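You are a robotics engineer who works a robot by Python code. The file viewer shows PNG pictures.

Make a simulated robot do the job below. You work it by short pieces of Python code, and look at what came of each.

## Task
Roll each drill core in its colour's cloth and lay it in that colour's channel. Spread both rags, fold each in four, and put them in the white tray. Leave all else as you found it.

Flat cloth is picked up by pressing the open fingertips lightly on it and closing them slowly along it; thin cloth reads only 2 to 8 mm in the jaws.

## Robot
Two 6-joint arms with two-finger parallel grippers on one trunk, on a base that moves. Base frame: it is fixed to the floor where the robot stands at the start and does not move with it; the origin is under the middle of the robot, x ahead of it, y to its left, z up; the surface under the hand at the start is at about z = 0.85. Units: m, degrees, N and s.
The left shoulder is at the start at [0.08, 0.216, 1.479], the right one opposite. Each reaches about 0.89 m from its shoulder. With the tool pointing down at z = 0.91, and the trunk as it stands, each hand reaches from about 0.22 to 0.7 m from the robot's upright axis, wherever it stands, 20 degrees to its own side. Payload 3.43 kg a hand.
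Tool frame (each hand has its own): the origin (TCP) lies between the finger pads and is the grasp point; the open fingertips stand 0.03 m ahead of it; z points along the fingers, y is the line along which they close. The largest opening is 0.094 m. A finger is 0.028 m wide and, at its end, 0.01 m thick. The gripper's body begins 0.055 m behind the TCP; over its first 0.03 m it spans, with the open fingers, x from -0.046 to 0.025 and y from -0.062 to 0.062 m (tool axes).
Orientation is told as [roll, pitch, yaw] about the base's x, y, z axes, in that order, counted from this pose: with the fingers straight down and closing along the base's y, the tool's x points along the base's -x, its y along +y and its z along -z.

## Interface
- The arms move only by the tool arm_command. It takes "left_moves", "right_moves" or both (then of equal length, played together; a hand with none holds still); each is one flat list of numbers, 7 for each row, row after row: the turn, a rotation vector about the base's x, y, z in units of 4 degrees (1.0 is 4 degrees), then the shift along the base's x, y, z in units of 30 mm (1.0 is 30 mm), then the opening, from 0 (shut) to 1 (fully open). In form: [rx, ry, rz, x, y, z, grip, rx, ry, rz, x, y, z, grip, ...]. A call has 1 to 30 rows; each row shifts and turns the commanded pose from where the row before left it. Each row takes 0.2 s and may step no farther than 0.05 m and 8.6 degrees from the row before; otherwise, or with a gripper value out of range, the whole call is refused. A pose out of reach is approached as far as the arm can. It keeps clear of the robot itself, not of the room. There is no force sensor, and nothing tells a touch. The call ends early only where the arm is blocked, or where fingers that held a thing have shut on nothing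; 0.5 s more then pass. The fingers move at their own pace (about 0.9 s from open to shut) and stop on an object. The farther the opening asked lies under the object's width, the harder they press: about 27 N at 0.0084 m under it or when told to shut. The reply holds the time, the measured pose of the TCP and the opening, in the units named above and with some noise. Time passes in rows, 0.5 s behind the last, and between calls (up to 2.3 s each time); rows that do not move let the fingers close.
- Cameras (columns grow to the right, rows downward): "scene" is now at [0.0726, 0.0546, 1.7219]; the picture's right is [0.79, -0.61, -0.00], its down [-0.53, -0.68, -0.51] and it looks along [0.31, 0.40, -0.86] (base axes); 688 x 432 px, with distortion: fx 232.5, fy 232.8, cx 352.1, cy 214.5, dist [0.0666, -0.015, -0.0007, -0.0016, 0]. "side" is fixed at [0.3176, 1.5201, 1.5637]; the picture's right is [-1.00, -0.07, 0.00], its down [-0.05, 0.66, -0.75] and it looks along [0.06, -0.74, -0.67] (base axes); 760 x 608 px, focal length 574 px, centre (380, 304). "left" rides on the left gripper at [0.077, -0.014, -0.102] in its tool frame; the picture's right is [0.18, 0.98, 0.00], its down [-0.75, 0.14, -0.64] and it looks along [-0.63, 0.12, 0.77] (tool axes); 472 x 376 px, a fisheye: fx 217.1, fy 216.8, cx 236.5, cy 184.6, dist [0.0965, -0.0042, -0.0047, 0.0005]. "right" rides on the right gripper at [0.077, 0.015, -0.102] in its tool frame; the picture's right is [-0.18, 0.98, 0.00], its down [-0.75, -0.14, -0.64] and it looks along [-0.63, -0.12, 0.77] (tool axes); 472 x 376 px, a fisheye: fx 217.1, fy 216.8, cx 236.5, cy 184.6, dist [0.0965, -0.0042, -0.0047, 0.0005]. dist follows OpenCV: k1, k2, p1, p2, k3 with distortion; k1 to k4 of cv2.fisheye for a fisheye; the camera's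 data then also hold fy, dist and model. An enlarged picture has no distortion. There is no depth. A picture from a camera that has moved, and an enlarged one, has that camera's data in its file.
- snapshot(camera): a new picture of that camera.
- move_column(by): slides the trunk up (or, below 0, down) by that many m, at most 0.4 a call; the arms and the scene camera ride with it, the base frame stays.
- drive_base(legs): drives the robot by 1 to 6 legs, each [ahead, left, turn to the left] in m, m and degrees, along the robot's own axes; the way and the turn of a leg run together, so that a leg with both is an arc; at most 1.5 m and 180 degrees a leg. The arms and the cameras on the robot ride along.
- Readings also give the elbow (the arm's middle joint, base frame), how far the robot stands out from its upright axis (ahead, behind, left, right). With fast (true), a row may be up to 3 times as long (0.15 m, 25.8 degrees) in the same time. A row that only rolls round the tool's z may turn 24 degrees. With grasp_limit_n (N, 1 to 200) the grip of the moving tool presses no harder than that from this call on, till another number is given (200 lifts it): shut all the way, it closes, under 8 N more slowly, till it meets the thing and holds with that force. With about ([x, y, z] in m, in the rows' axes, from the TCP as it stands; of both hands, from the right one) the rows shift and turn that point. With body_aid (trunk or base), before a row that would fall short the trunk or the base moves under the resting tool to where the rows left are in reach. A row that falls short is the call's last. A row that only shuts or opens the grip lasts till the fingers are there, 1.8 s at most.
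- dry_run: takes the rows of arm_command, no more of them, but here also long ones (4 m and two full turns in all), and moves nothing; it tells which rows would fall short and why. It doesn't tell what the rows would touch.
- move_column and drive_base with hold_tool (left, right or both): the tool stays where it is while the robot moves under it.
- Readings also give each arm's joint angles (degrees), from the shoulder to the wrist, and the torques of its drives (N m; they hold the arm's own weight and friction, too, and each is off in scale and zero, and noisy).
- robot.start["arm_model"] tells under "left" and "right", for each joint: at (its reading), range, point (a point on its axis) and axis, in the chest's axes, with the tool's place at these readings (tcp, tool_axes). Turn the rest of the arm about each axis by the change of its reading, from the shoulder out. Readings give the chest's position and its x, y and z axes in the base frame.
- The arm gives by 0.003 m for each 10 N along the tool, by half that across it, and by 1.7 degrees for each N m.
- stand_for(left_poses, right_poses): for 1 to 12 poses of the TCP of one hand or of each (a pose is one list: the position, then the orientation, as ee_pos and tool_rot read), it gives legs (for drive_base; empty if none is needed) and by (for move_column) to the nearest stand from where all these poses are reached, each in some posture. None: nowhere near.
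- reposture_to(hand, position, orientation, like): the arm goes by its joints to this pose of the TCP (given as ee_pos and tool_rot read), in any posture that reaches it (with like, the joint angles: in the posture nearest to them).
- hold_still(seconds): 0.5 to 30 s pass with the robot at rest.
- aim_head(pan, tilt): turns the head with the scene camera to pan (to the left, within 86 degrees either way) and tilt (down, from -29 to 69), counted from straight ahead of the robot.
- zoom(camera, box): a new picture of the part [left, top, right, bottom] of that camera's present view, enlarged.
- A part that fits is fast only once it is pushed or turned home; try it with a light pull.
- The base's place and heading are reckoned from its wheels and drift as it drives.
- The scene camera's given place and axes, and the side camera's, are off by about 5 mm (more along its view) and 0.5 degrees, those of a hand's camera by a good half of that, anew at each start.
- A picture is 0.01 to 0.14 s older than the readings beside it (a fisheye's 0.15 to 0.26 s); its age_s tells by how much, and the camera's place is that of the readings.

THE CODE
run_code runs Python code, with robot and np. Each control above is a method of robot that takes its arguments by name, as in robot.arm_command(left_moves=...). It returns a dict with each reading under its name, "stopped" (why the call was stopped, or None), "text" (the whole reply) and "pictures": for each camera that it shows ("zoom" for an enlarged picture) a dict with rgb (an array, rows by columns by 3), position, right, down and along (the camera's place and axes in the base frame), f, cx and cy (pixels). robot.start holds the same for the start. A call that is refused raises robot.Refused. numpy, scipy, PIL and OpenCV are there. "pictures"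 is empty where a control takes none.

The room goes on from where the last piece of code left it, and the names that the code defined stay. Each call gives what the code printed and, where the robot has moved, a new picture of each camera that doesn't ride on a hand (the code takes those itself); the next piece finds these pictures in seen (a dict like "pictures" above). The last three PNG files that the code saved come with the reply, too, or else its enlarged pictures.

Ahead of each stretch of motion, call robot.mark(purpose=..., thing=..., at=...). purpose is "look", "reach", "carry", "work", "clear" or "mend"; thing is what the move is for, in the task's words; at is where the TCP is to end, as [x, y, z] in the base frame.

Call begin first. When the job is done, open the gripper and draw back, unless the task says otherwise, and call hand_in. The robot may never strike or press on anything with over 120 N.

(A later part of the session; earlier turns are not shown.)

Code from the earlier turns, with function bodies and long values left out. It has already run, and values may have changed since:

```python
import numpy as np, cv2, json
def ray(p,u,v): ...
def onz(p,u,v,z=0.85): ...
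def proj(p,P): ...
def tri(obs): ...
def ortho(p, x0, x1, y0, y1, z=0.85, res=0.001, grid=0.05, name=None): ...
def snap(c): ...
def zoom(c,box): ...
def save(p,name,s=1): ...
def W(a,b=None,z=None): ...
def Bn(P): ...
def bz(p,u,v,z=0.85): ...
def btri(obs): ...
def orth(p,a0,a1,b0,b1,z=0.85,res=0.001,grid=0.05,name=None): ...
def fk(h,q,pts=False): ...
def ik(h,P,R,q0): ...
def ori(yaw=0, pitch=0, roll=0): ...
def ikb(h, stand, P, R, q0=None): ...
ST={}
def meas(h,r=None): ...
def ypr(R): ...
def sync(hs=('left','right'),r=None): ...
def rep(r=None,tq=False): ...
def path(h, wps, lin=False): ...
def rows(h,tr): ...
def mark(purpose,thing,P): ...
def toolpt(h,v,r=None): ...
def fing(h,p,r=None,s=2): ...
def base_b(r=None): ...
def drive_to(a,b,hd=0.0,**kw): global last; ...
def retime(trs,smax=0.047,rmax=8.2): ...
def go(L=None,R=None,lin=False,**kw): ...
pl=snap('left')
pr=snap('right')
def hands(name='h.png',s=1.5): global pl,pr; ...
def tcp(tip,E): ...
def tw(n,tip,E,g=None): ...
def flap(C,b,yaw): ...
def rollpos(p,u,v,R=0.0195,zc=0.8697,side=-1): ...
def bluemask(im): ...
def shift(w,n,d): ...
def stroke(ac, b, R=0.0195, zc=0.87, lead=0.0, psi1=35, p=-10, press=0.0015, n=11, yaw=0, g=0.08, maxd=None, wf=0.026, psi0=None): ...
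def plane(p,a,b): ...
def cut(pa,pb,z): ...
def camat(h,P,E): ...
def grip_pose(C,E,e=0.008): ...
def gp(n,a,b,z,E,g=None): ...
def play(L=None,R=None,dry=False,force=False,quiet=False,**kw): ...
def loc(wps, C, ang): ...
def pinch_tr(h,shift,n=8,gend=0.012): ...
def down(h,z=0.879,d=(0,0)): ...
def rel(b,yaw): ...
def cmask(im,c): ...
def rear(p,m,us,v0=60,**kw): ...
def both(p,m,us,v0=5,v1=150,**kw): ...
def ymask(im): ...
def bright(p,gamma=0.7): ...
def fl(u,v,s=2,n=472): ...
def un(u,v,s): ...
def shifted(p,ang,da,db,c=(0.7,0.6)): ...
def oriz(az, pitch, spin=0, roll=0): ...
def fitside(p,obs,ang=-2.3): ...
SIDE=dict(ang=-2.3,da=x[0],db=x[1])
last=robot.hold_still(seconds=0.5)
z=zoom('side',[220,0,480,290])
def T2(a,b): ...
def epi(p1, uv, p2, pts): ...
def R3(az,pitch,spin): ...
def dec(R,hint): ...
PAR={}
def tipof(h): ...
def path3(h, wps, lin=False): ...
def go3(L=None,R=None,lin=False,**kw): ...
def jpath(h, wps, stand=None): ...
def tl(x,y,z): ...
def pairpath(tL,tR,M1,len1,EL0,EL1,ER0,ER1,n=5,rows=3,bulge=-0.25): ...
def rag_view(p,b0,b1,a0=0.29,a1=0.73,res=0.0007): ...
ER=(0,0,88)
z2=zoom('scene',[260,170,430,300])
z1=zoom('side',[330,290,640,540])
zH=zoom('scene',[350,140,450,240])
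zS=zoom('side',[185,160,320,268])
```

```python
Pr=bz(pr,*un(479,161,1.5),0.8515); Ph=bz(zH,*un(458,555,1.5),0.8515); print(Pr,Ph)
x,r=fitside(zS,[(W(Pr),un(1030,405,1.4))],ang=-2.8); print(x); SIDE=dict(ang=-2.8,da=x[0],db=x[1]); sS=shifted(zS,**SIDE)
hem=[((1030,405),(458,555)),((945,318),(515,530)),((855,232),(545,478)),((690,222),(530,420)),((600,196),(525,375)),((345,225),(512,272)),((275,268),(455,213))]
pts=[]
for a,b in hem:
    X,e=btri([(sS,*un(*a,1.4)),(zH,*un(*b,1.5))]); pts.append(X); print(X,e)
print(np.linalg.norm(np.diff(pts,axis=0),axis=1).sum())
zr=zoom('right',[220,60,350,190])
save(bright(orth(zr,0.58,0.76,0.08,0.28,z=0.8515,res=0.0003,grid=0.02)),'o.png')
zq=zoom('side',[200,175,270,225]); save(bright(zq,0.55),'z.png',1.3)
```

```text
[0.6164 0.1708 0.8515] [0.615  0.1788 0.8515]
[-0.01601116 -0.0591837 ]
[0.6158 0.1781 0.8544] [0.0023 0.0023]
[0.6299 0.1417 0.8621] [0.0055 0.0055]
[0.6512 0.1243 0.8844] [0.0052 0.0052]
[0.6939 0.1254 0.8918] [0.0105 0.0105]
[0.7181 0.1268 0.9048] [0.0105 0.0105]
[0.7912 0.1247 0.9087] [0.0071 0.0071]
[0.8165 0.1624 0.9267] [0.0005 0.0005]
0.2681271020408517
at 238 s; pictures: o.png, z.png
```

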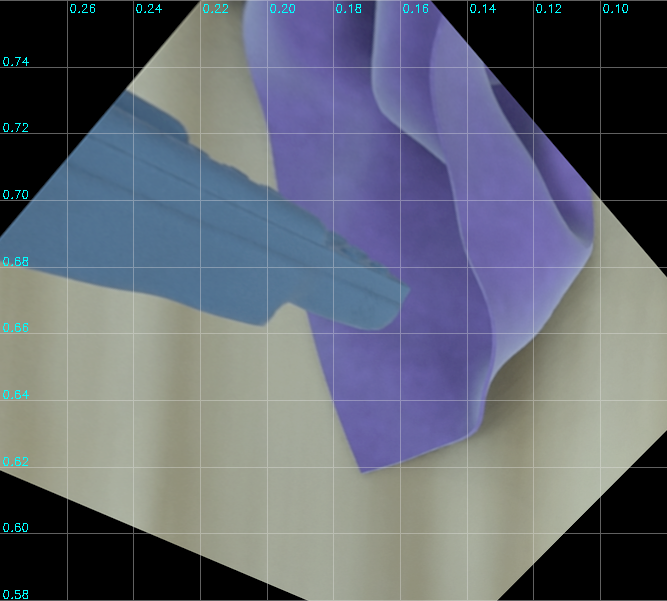

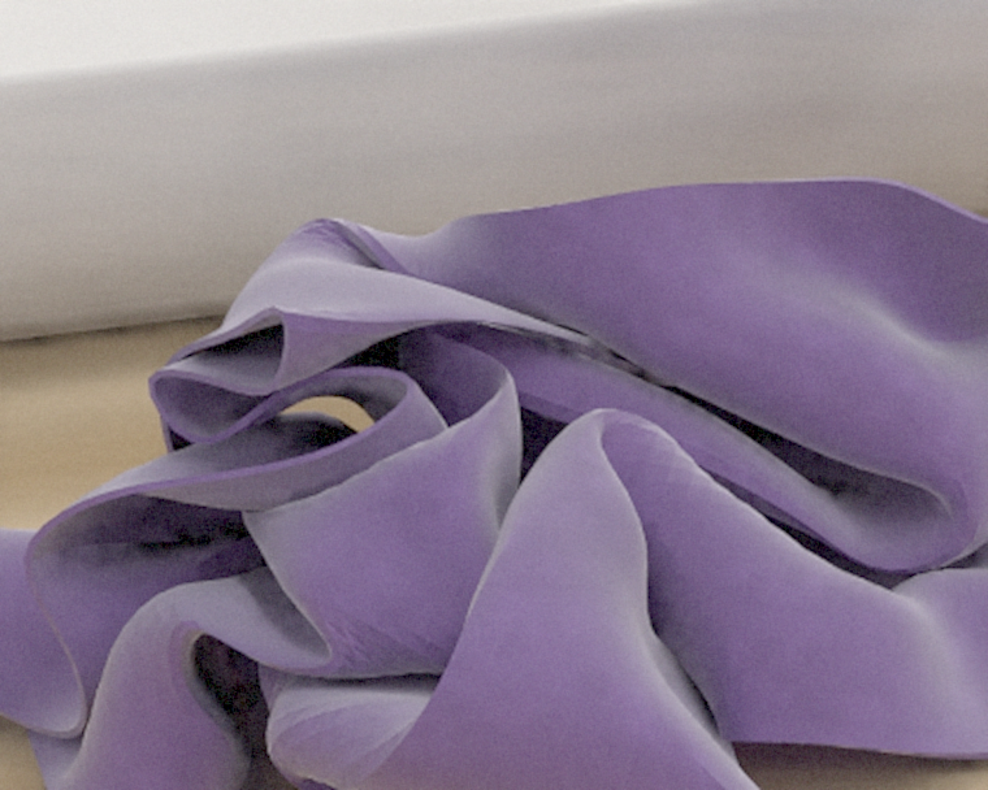

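```python
EP=(0,0,-25)
mark('reach','front corner of the purple rag',(0.638,0.165,0.88))
go3([(3,(0.67,0.55,0.955),None,None),(8,(0.635,0.19,0.915),(-20,-3,-5),0.036),(3,(0.636,0.166,0.872),(-20,0,-5),0.034)],
    [(7,(0.74,-0.02,0.975),(45,-25,10),0.05)])
hands(); zr=zoom('right',[130,60,370,270]); save(bright(zr,0.6),'z.png',2)
save(bright(orth(pl,0.58,0.70,0.10,0.24,z=0.8515,res=0.0003,grid=0.02)),'o.png')
```

```text
left P [0.6355 0.1669 0.9022] ypr [-25.1  -0.   -0.2] open 0.0353 err mm [-0.5  0.9  0.2] q [-37.8, 54.3, 0.0, 22.2, 0.1, -76.3, 15.8]
right P [ 0.7312 -0.0274  1.0027] ypr [ 57.6 -17.3  18.3] open 0.05 err mm [0.2 1.6 0.5] q [20.5, 38.8, 0.0, 66.6, 23.4, -95.4, -74.2]
t 241.5 stopped None chest [0.078 0.36  1.399]
at 241 s; pictures: scene, side, h.png, z.png, o.png
```

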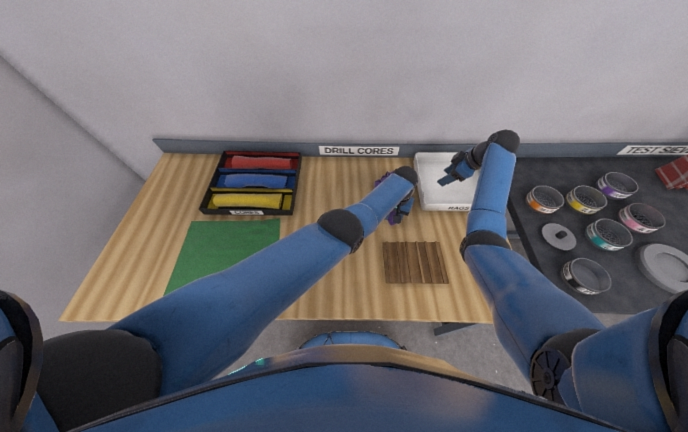

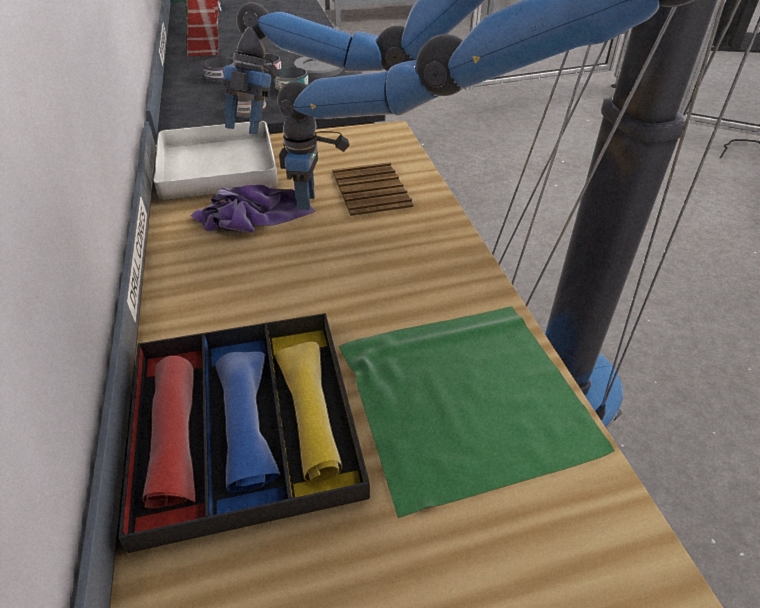

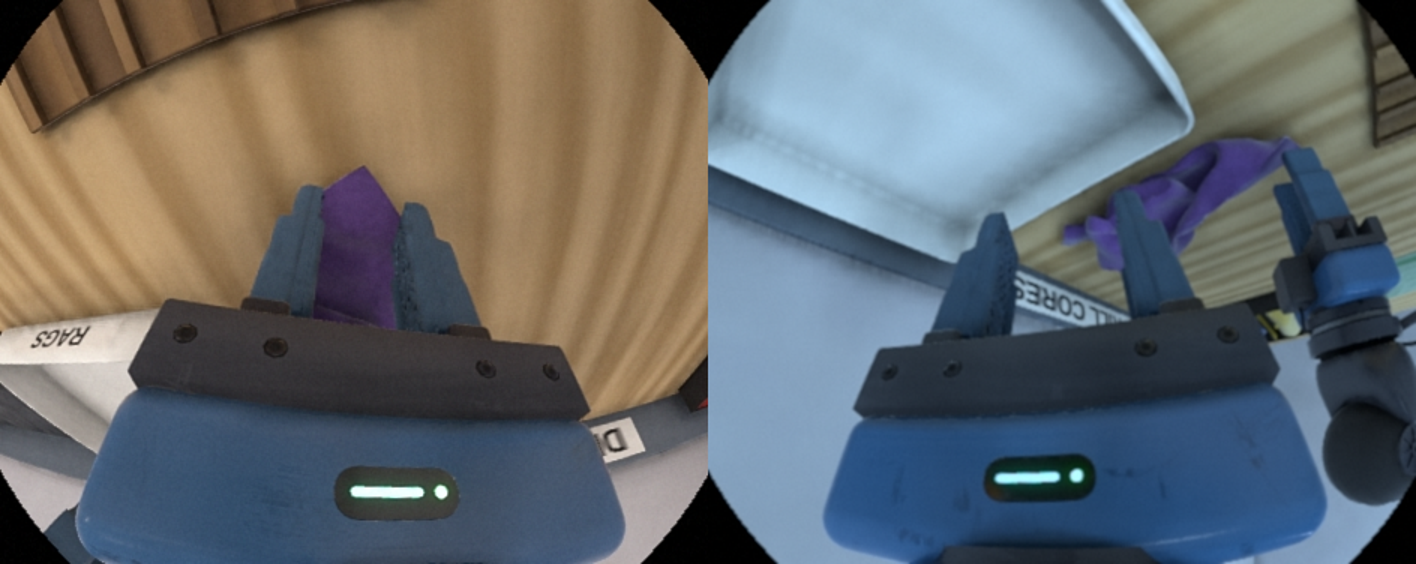

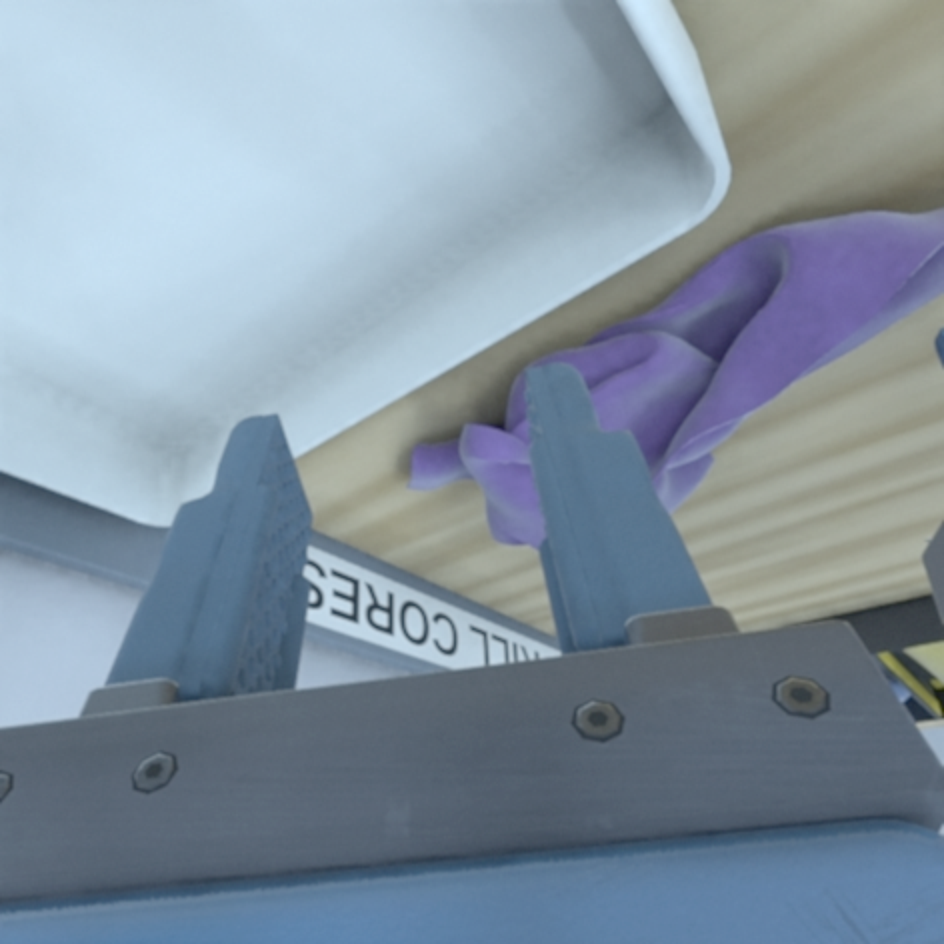

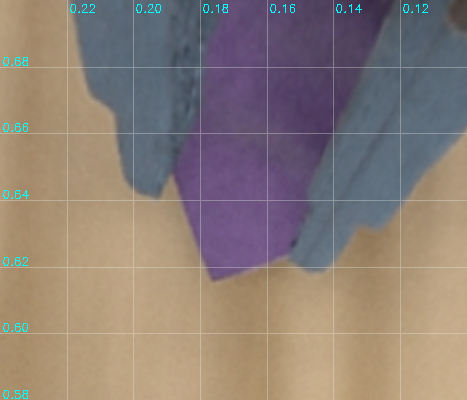

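```python
go3(L=[(2,(0.637,0.165,0.855),None,None),(2,(0.637,0.165,0.8500),None,None)],quiet=True); rep(tq=True)
play(pinch_tr('left',(0,0,0),n=6))
hands()
assert last['left_opening']>0.0015
mark('carry','purple rag',(0.52,0.53,0.93))
go3([(2,(0.63,0.175,0.875),None,None),(6,(0.575,0.33,0.895),(-35,-5,-15),None),(6,(0.52,0.53,0.90),(-45,-10,-20),None)],
    [(6,None,None,None),(8,(0.66,0.12,0.97),(30,-20,0),0.045)])
hands('h2.png'); zS=zoom('side',[260,180,480,356]); save(bright(zS,0.6),'z.png',1.4); zH=zoom('scene',[270,170,420,280]); save(bright(zH),'z2.png',1.5)
```

```text
Traceback (most recent call last):
  File "code78", line 2, in <module>
    go3(L=[(2,(0.637,0.165,0.855),None,None),(2,(0.637,0.165,0.8500),None,None)],quiet=True); rep(tq=True)
    ~~~^^^^^^^^^^^^^^^^^^^^^^^^^^^^^^^^^^^^^^^^^^^^^^^^^^^^^^^^^^^^^^^^^^^^^^^^^^^^^^^^^^^^^
  File "code60", line 35, in go3
    r=play(trs.get('left'),trs.get('right'),**kw)
  File "code34", line 11, in play
    if 'every row is in reach' not in t and not force: raise ValueError(t)
                                                       ^^^^^^^^^^^^^^^^^^^
ValueError: left hand would fall short: row 2 (row 2: the arm is stretched; short by 0.008 m and 0.0 degrees; the last pose is in reach with the trunk moved by -0.05 m; with body_aid the robot looks for a place from which the rows are in reach)
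at 241 s; pictures: scene, side
```

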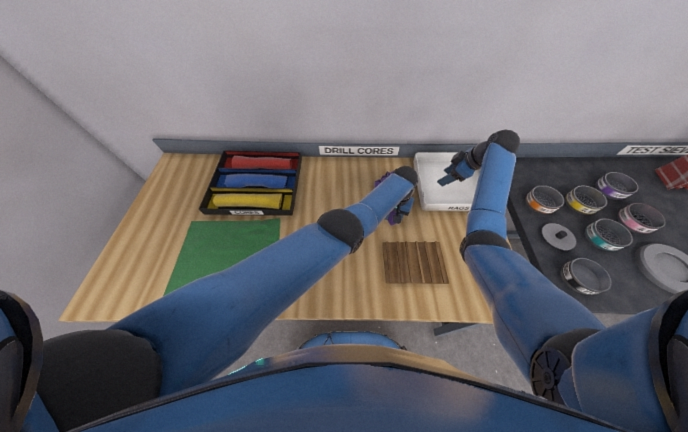

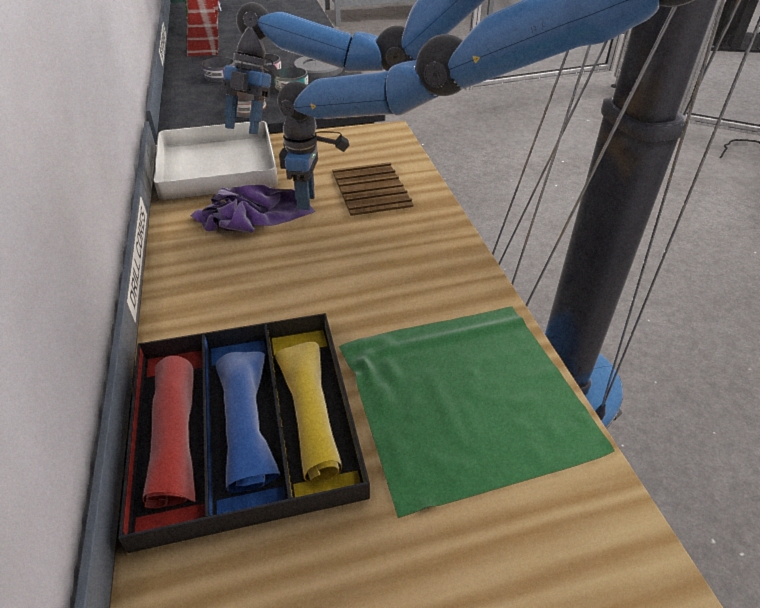

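```python
last=robot.move_column(by=-0.018); sync()
go3(L=[(2,(0.637,0.165,0.8502),(-20,0,-5),0.035)],quiet=True); rep(tq=True)
play(pinch_tr('left',(0,0,0),n=6))
hands()
assert last['left_opening']>0.0015
mark('carry','purple rag',(0.52,0.53,0.93))
go3([(2,(0.63,0.175,0.875),None,None),(6,(0.575,0.33,0.895),(-35,-5,-15),None),(6,(0.52,0.53,0.90),(-45,-10,-20),None)],
    [(6,None,None,None),(8,(0.66,0.12,0.97),(30,-20,0),0.045)])
hands('h2.png'); zS=zoom('side',[260,180,480,356]); save(bright(zS,0.6),'z.png',1.4); zH=zoom('scene',[270,170,420,280]); save(bright(zH),'z2.png',1.5)
```

```text
left P [0.6368 0.1662 0.8829] ypr [-25.1  -0.1  -0.3] open 0.0333 err mm [-0.2  1.2  2.7] q [-37.8, 58.1, 0.0, 13.8, 0.1, -71.8, 15.8] tq [-0.04, 25.02, -0.29, 4.06, -0.07, 0.17, -0.01]
right P [ 0.731  -0.0275  0.9848] ypr [ 57.6 -17.4  18.4] open 0.05 err mm [-0.1  0.  -0.4] q [20.5, 38.8, 0.0, 66.5, 23.4, -95.3, -74.3] tq [-0.25, 20.48, -0.42, 6.63, 0.52, 0.3, 0.02]
t 243.6 stopped None chest [0.078 0.36  1.381]
left P [0.6365 0.166  0.8829] ypr [-25.1  -0.1  -0.2] open 0.0 err mm [-0.5  1.   2.7] q [-37.8, 57.8, 0.0, 14.3, 0.0, -71.9, 15.8]
right P [ 0.7309 -0.0277  0.9849] ypr [ 57.6 -17.4  18.4] open 0.05 err mm [-0.2 -0.2 -0.3] q [20.5, 38.8, 0.0, 66.4, 23.3, -95.2, -74.3]
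t 247.8 stopped None chest [0.078 0.36  1.382]
Traceback (most recent call last):
  File "code79", line 6, in <module>
    assert last['left_opening']>0.0015
           ^^^^^^^^^^^^^^^^^^^^^^^^^^^
AssertionError
at 248 s; pictures: scene, side, h.png
```

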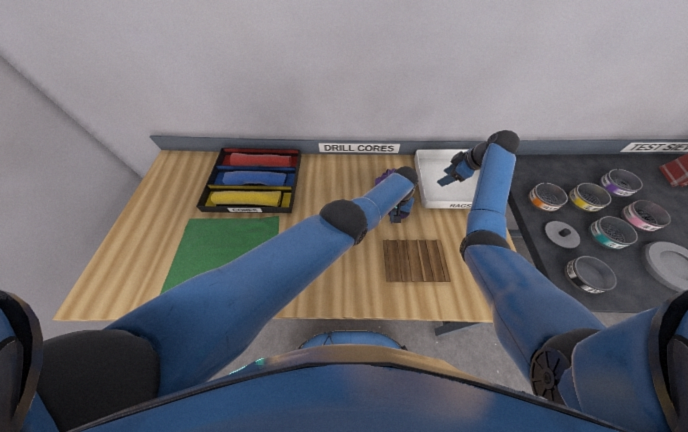

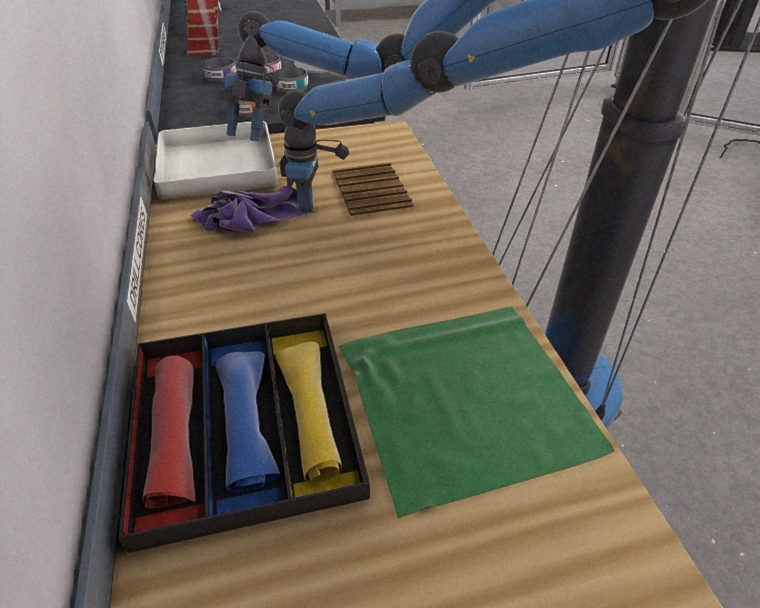

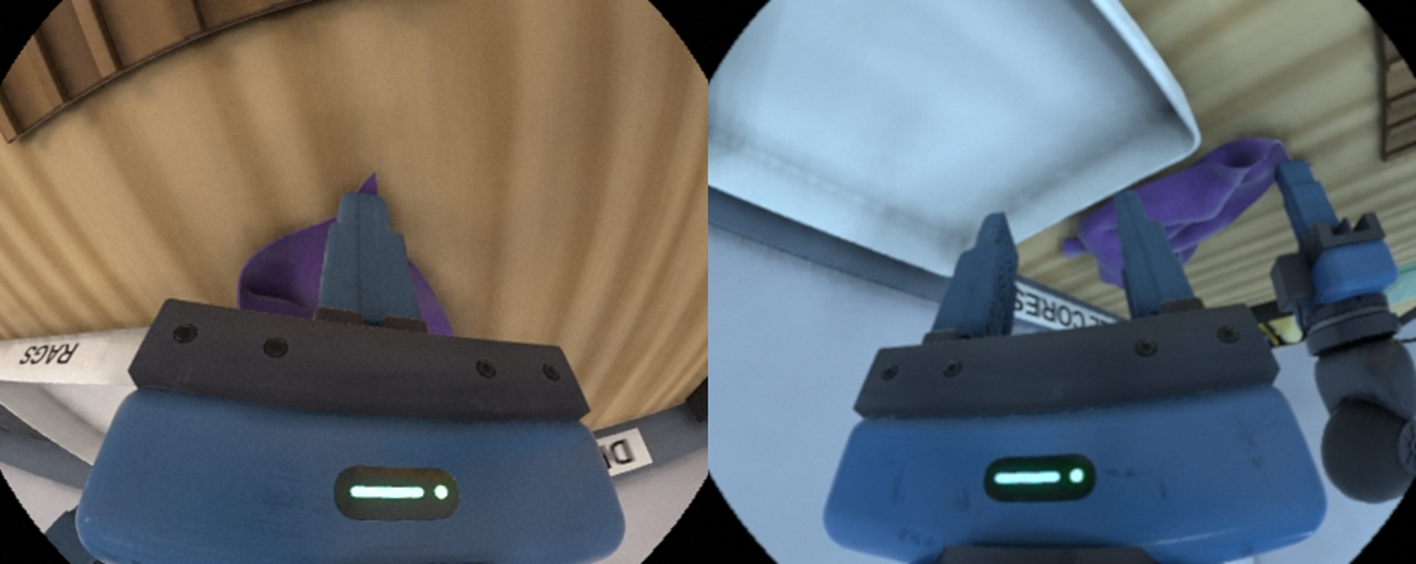

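```python
mark('mend','front corner of the purple rag',(0.645,0.168,0.88))
go3(L=[(2,(0.638,0.166,0.868),None,0.0),(3,(0.642,0.166,0.875),None,0.05),(1,None,None,None)])
hands(); zl=zoom('left',[150,60,340,230])
save(bright(orth(zl,0.58,0.72,0.09,0.25,z=0.8515,res=0.0003,grid=0.02)),'o.png'); zS=zoom('side',[185,150,340,268]); save(bright(zS,0.6),'z.png',1.4)
```

```text
left P [0.6428 0.1663 0.9057] ypr [-25.1  -0.1  -0.2] open 0.0497 err mm [0.8 0.3 0.7] q [-37.4, 53.6, 0.0, 27.8, 0.0, -81.1, 15.5]
right P [ 0.7313 -0.0277  0.9849] ypr [ 57.6 -17.4  18.4] open 0.05 err mm [ 0.3 -0.2 -0.3] q [20.5, 38.9, 0.0, 66.6, 23.4, -95.4, -74.2]
t 249.3 stopped None chest [0.078 0.36  1.381]
at 249 s; pictures: scene, side, h.png, o.png, z.png
```

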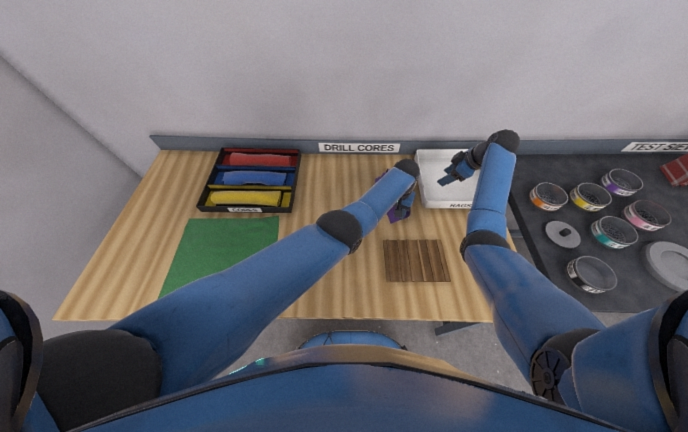

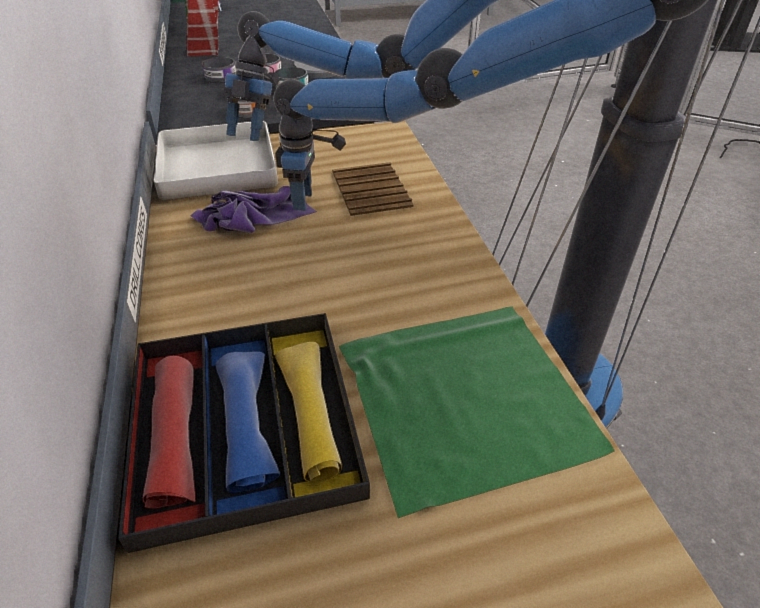

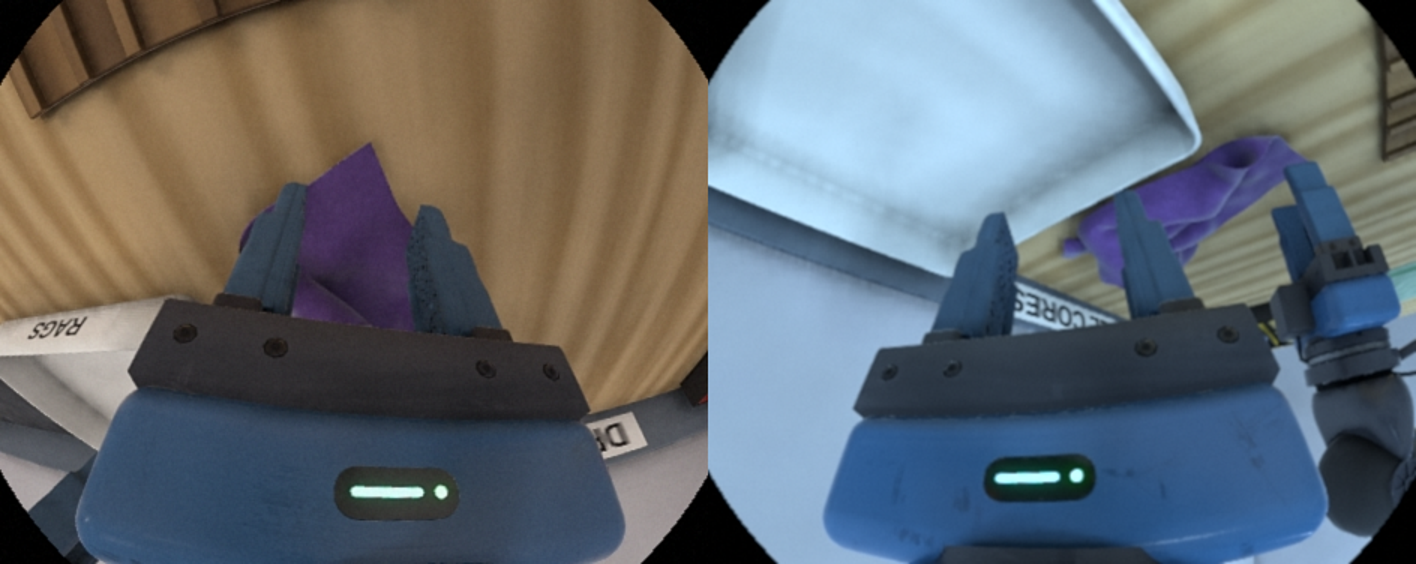

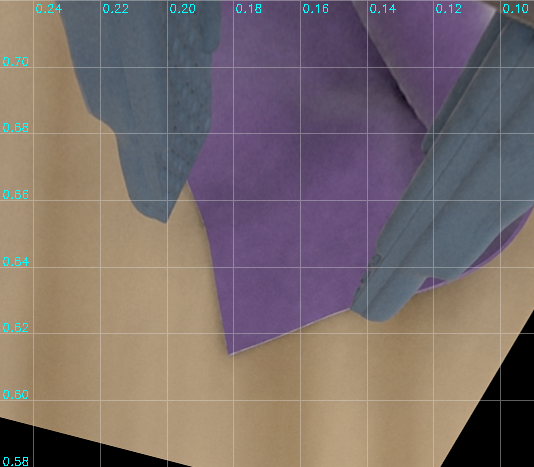

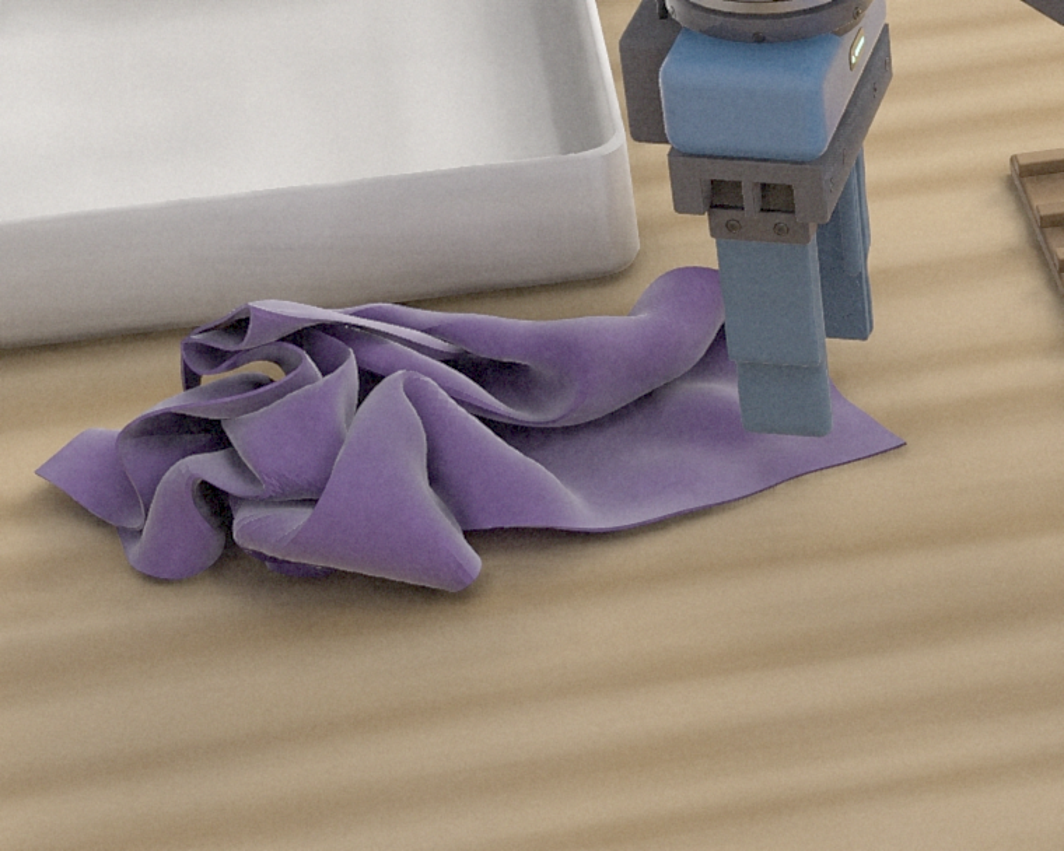

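```python
mark('mend','front corner of the purple rag',(0.654,0.171,0.88))
last=robot.move_column(by=-0.035,hold_tool='both'); sync(); print(last['stopped'])
EP=(-25,0,-44)
go3(L=[(6,(0.654,0.171,0.868),EP,0.052),(2,(0.654,0.171,0.854),None,None),(2,(0.654,0.171,0.8492),None,None)],quiet=True); rep(tq=True)
hands('h0.png')
play(pinch_tr('left',(0,0,0),n=9))
hands()
```

```text
None
left P [0.655  0.1705 0.8828] ypr [-69.   -0.1   0. ] open 0.0514 err mm [ 1.  -0.5  3.6] q [-36.4, 56.6, 0.0, 23.6, -0.1, -80.3, -29.4] tq [0.04, 22.83, -0.36, 3.37, -0.07, -0.04, -0.03]
right P [ 0.7303 -0.0277  0.985 ] ypr [ 57.6 -17.4  18.4] open 0.05 err mm [-0.6  0.3 -0.3] q [20.6, 40.1, 0.0, 70.6, 23.7, -100.3, -72.1] tq [-0.33, 20.37, -0.54, 6.98, 0.51, 0.17, 0.07]
t 253.3 stopped None chest [0.077 0.361 1.346]
left P [0.6547 0.1703 0.8828] ypr [-69.1  -0.4  -0.2] open 0.0035 err mm [ 0.7 -0.7  3.6] q [-36.5, 55.4, 0.0, 26.2, -0.1, -81.2, -29.4]
right P [ 0.7304 -0.0279  0.9852] ypr [ 57.6 -17.4  18.4] open 0.05 err mm [-0.5  0.1 -0.1] q [20.6, 40.1, 0.0, 70.6, 23.7, -100.3, -72.1]
t 262.9 stopped None chest [0.077 0.36  1.346]
at 263 s; pictures: scene, side, h0.png, h.png
```

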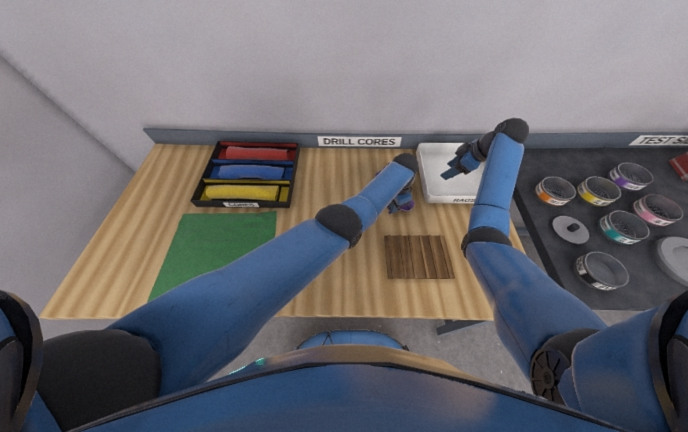

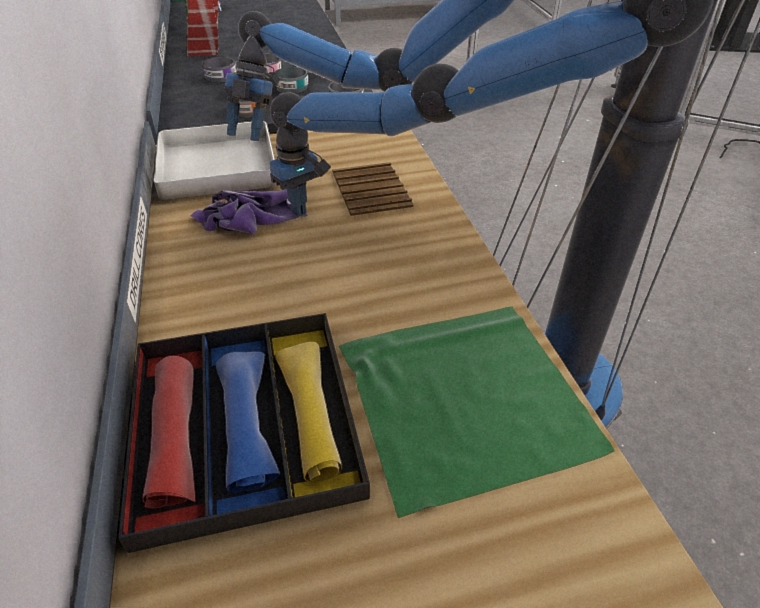

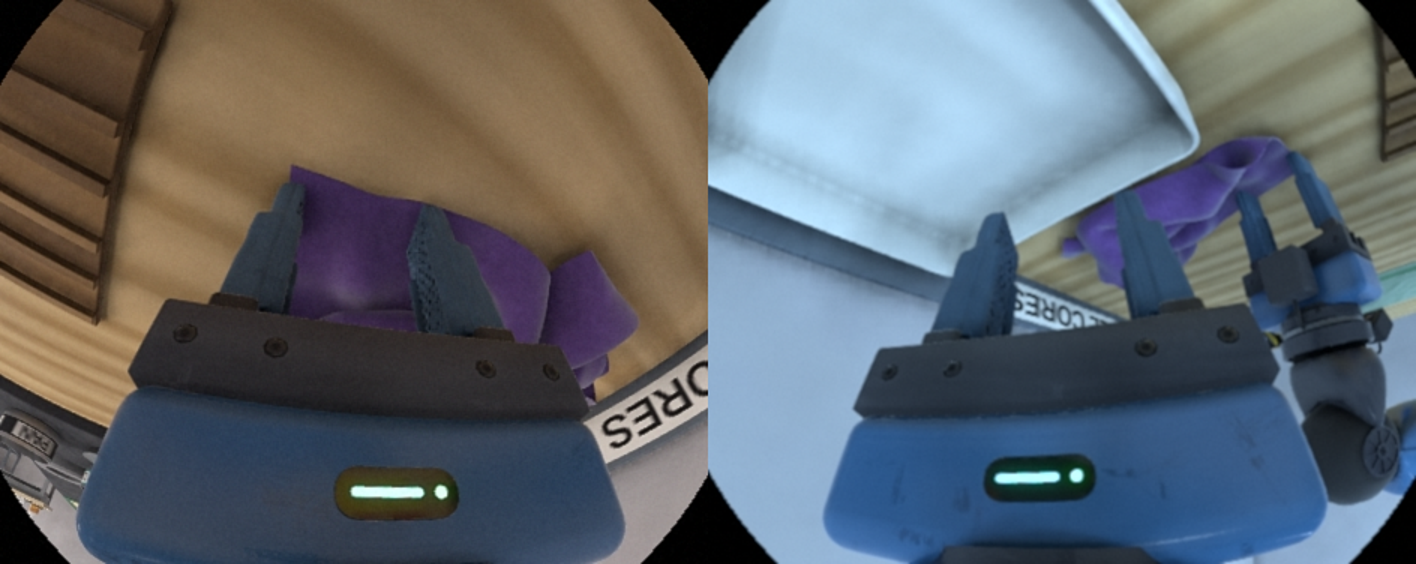

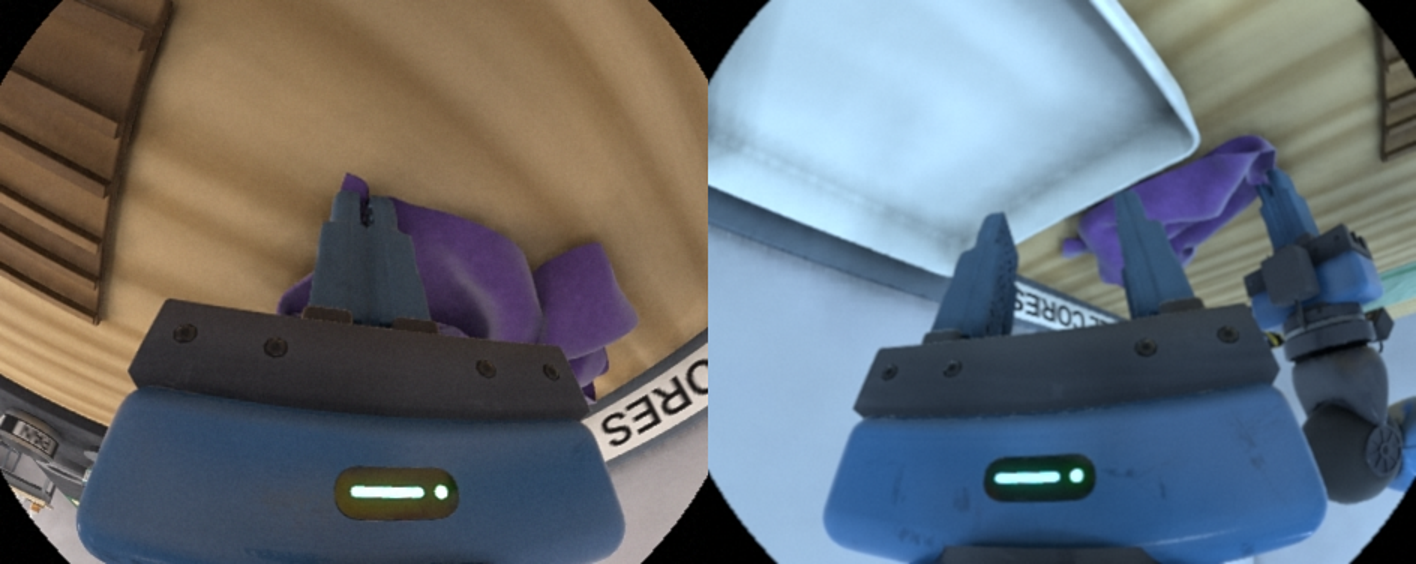

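```python
print(ST)
print(PAR)
ps=snap('scene'); save(ps,'scene.png',2)
pd=snap('side'); save(pd,'side.png',1.5)
hands('hands.png')
```

```text
{'left': {'P': array([0.654 , 0.171 , 0.8792]), 'R': array([[-0.35836795,  0.93358043,  0.        ],
       [ 0.93358043,  0.35836795,  0.        ],
       [ 0.        ,  0.        , -1.        ]]), 'g': 0}, 'right': {'P': array([ 0.7309233 , -0.02799332,  0.9853    ]), 'R': array([[-0.51065735, -0.80610279,  0.29904409],
       [-0.75140947,  0.58746689,  0.30044379],
       [-0.41786707, -0.07128073, -0.90570755]]), 'g': 0.05}}
{'left': array([-25.,   0., -44.]), 'right': array([ 45., -25.,  10.])}
at 263 s; pictures: scene.png, side.png, hands.png
```

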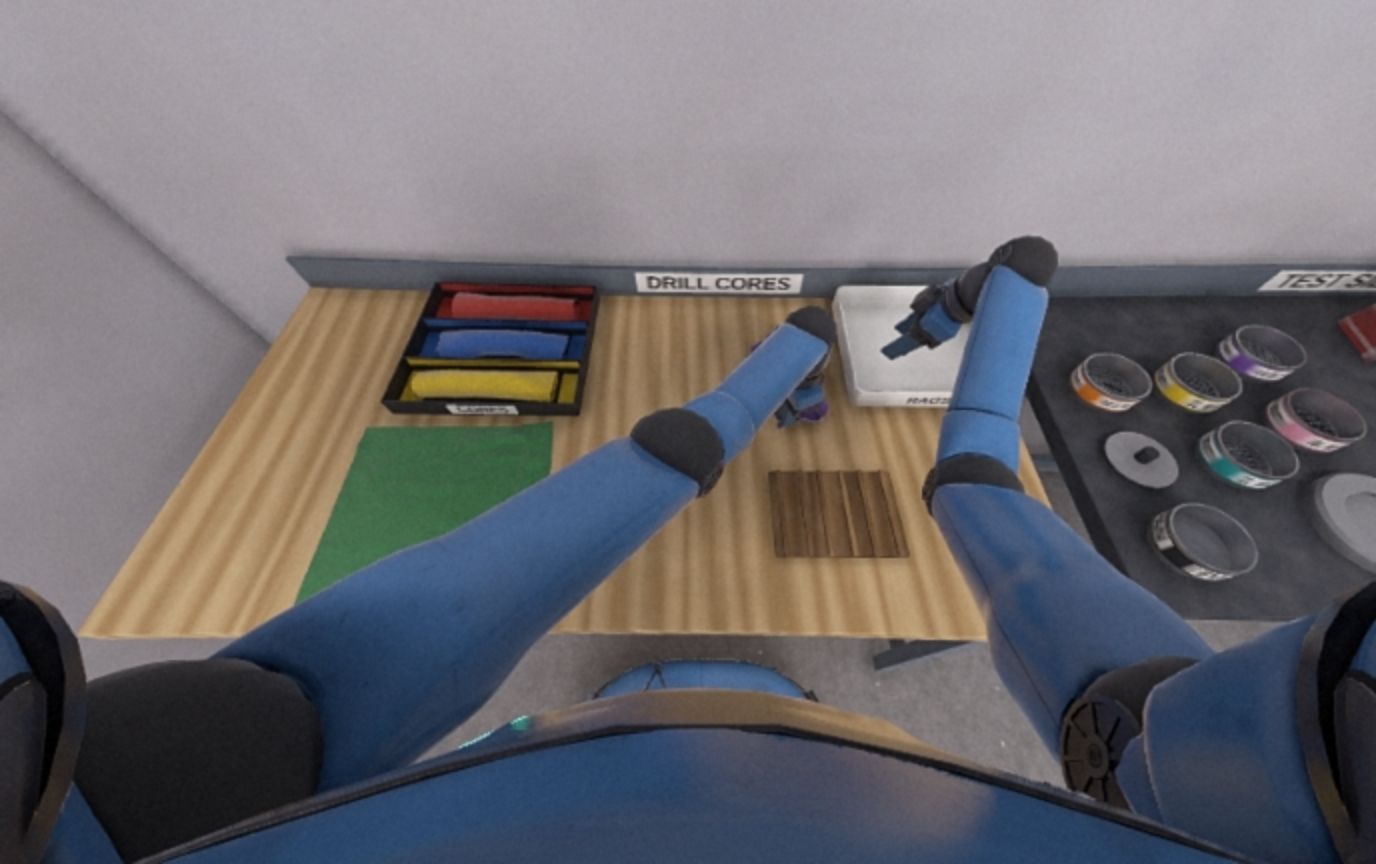

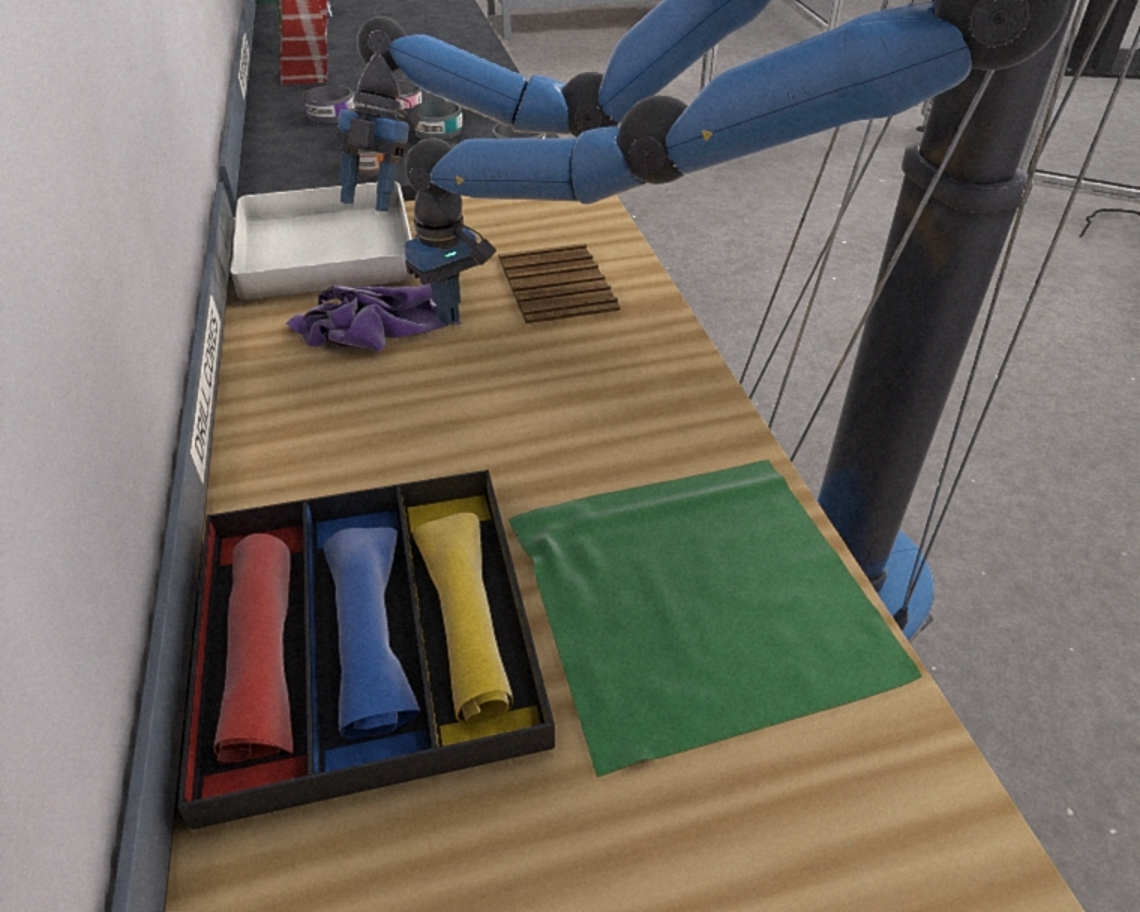

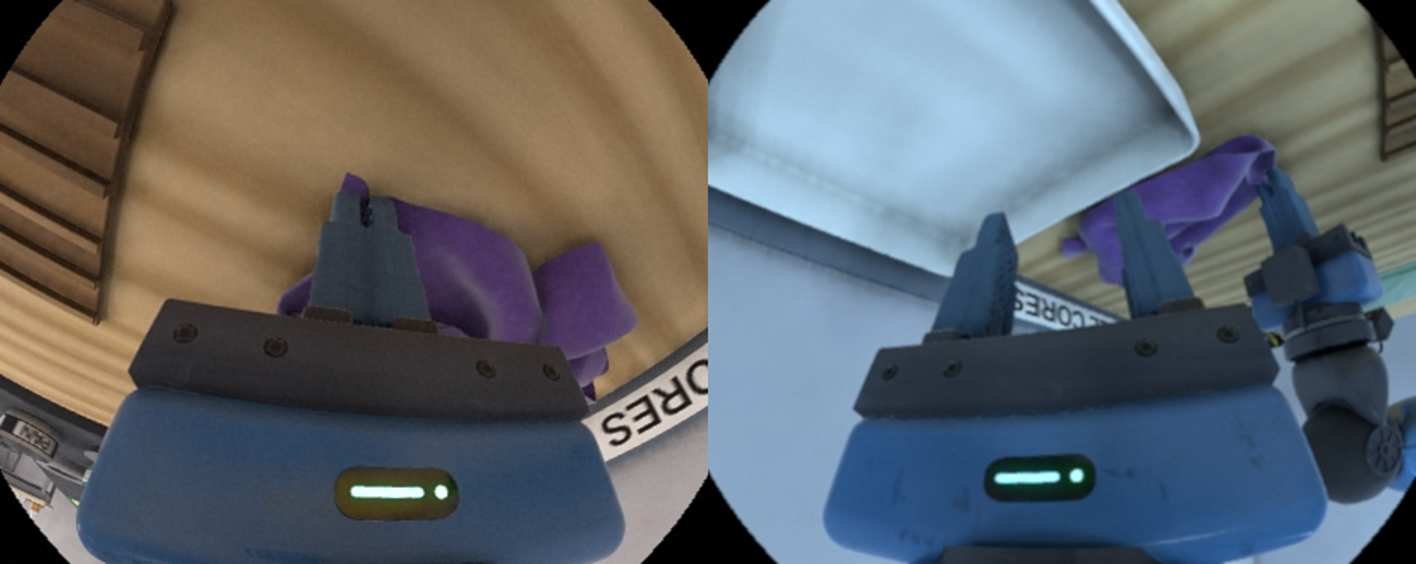

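```python
mark('carry','purple rag',(0.52,0.53,0.93))
go3([(2,(0.63,0.175,0.875),None,None),(6,(0.575,0.33,0.895),(-35,-5,-30),None),(6,(0.52,0.53,0.90),(-45,-10,-35),None)],
    [(2,(0.735,-0.01,0.965),None,None),(6,(0.70,0.06,0.975),(38,-22,5),None),(6,(0.66,0.12,0.97),(30,-20,0),0.05)])
rep(0)
ps=snap('scene'); orth(ps,0.3,1.0,0.0,0.7,res=0.0008,name='o.png')
z=zoom('side',[160,150,420,360]); save(z,'side.png',1.5)
hands('hands.png')
```

```text
Traceback (most recent call last):
  File "code83", line 2, in <module>
    go3([(2,(0.63,0.175,0.875),None,None),(6,(0.575,0.33,0.895),(-35,-5,-30),None),(6,(0.52,0.53,0.90),(-45,-10,-35),None)],
    ~~~^^^^^^^^^^^^^^^^^^^^^^^^^^^^^^^^^^^^^^^^^^^^^^^^^^^^^^^^^^^^^^^^^^^^^^^^^^^^^^^^^^^^^^^^^^^^^^^^^^^^^^^^^^^^^^^^^^^^^
  File "code60", line 35, in go3
    r=play(trs.get('left'),trs.get('right'),**kw)
  File "code34", line 11, in play
    if 'every row is in reach' not in t and not force: raise ValueError(t)
                                                       ^^^^^^^^^^^^^^^^^^^
ValueError: left hand would fall short: row 13 (row 13: joint 5 at its end (1 is at the shoulder); short by 0.03 m and 2.0 degrees; the last pose is in reach with the trunk moved by 0.05 m; with body_aid the robot looks for a place from which the rows are in reach)
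at 263 s; pictures: scene, side
```

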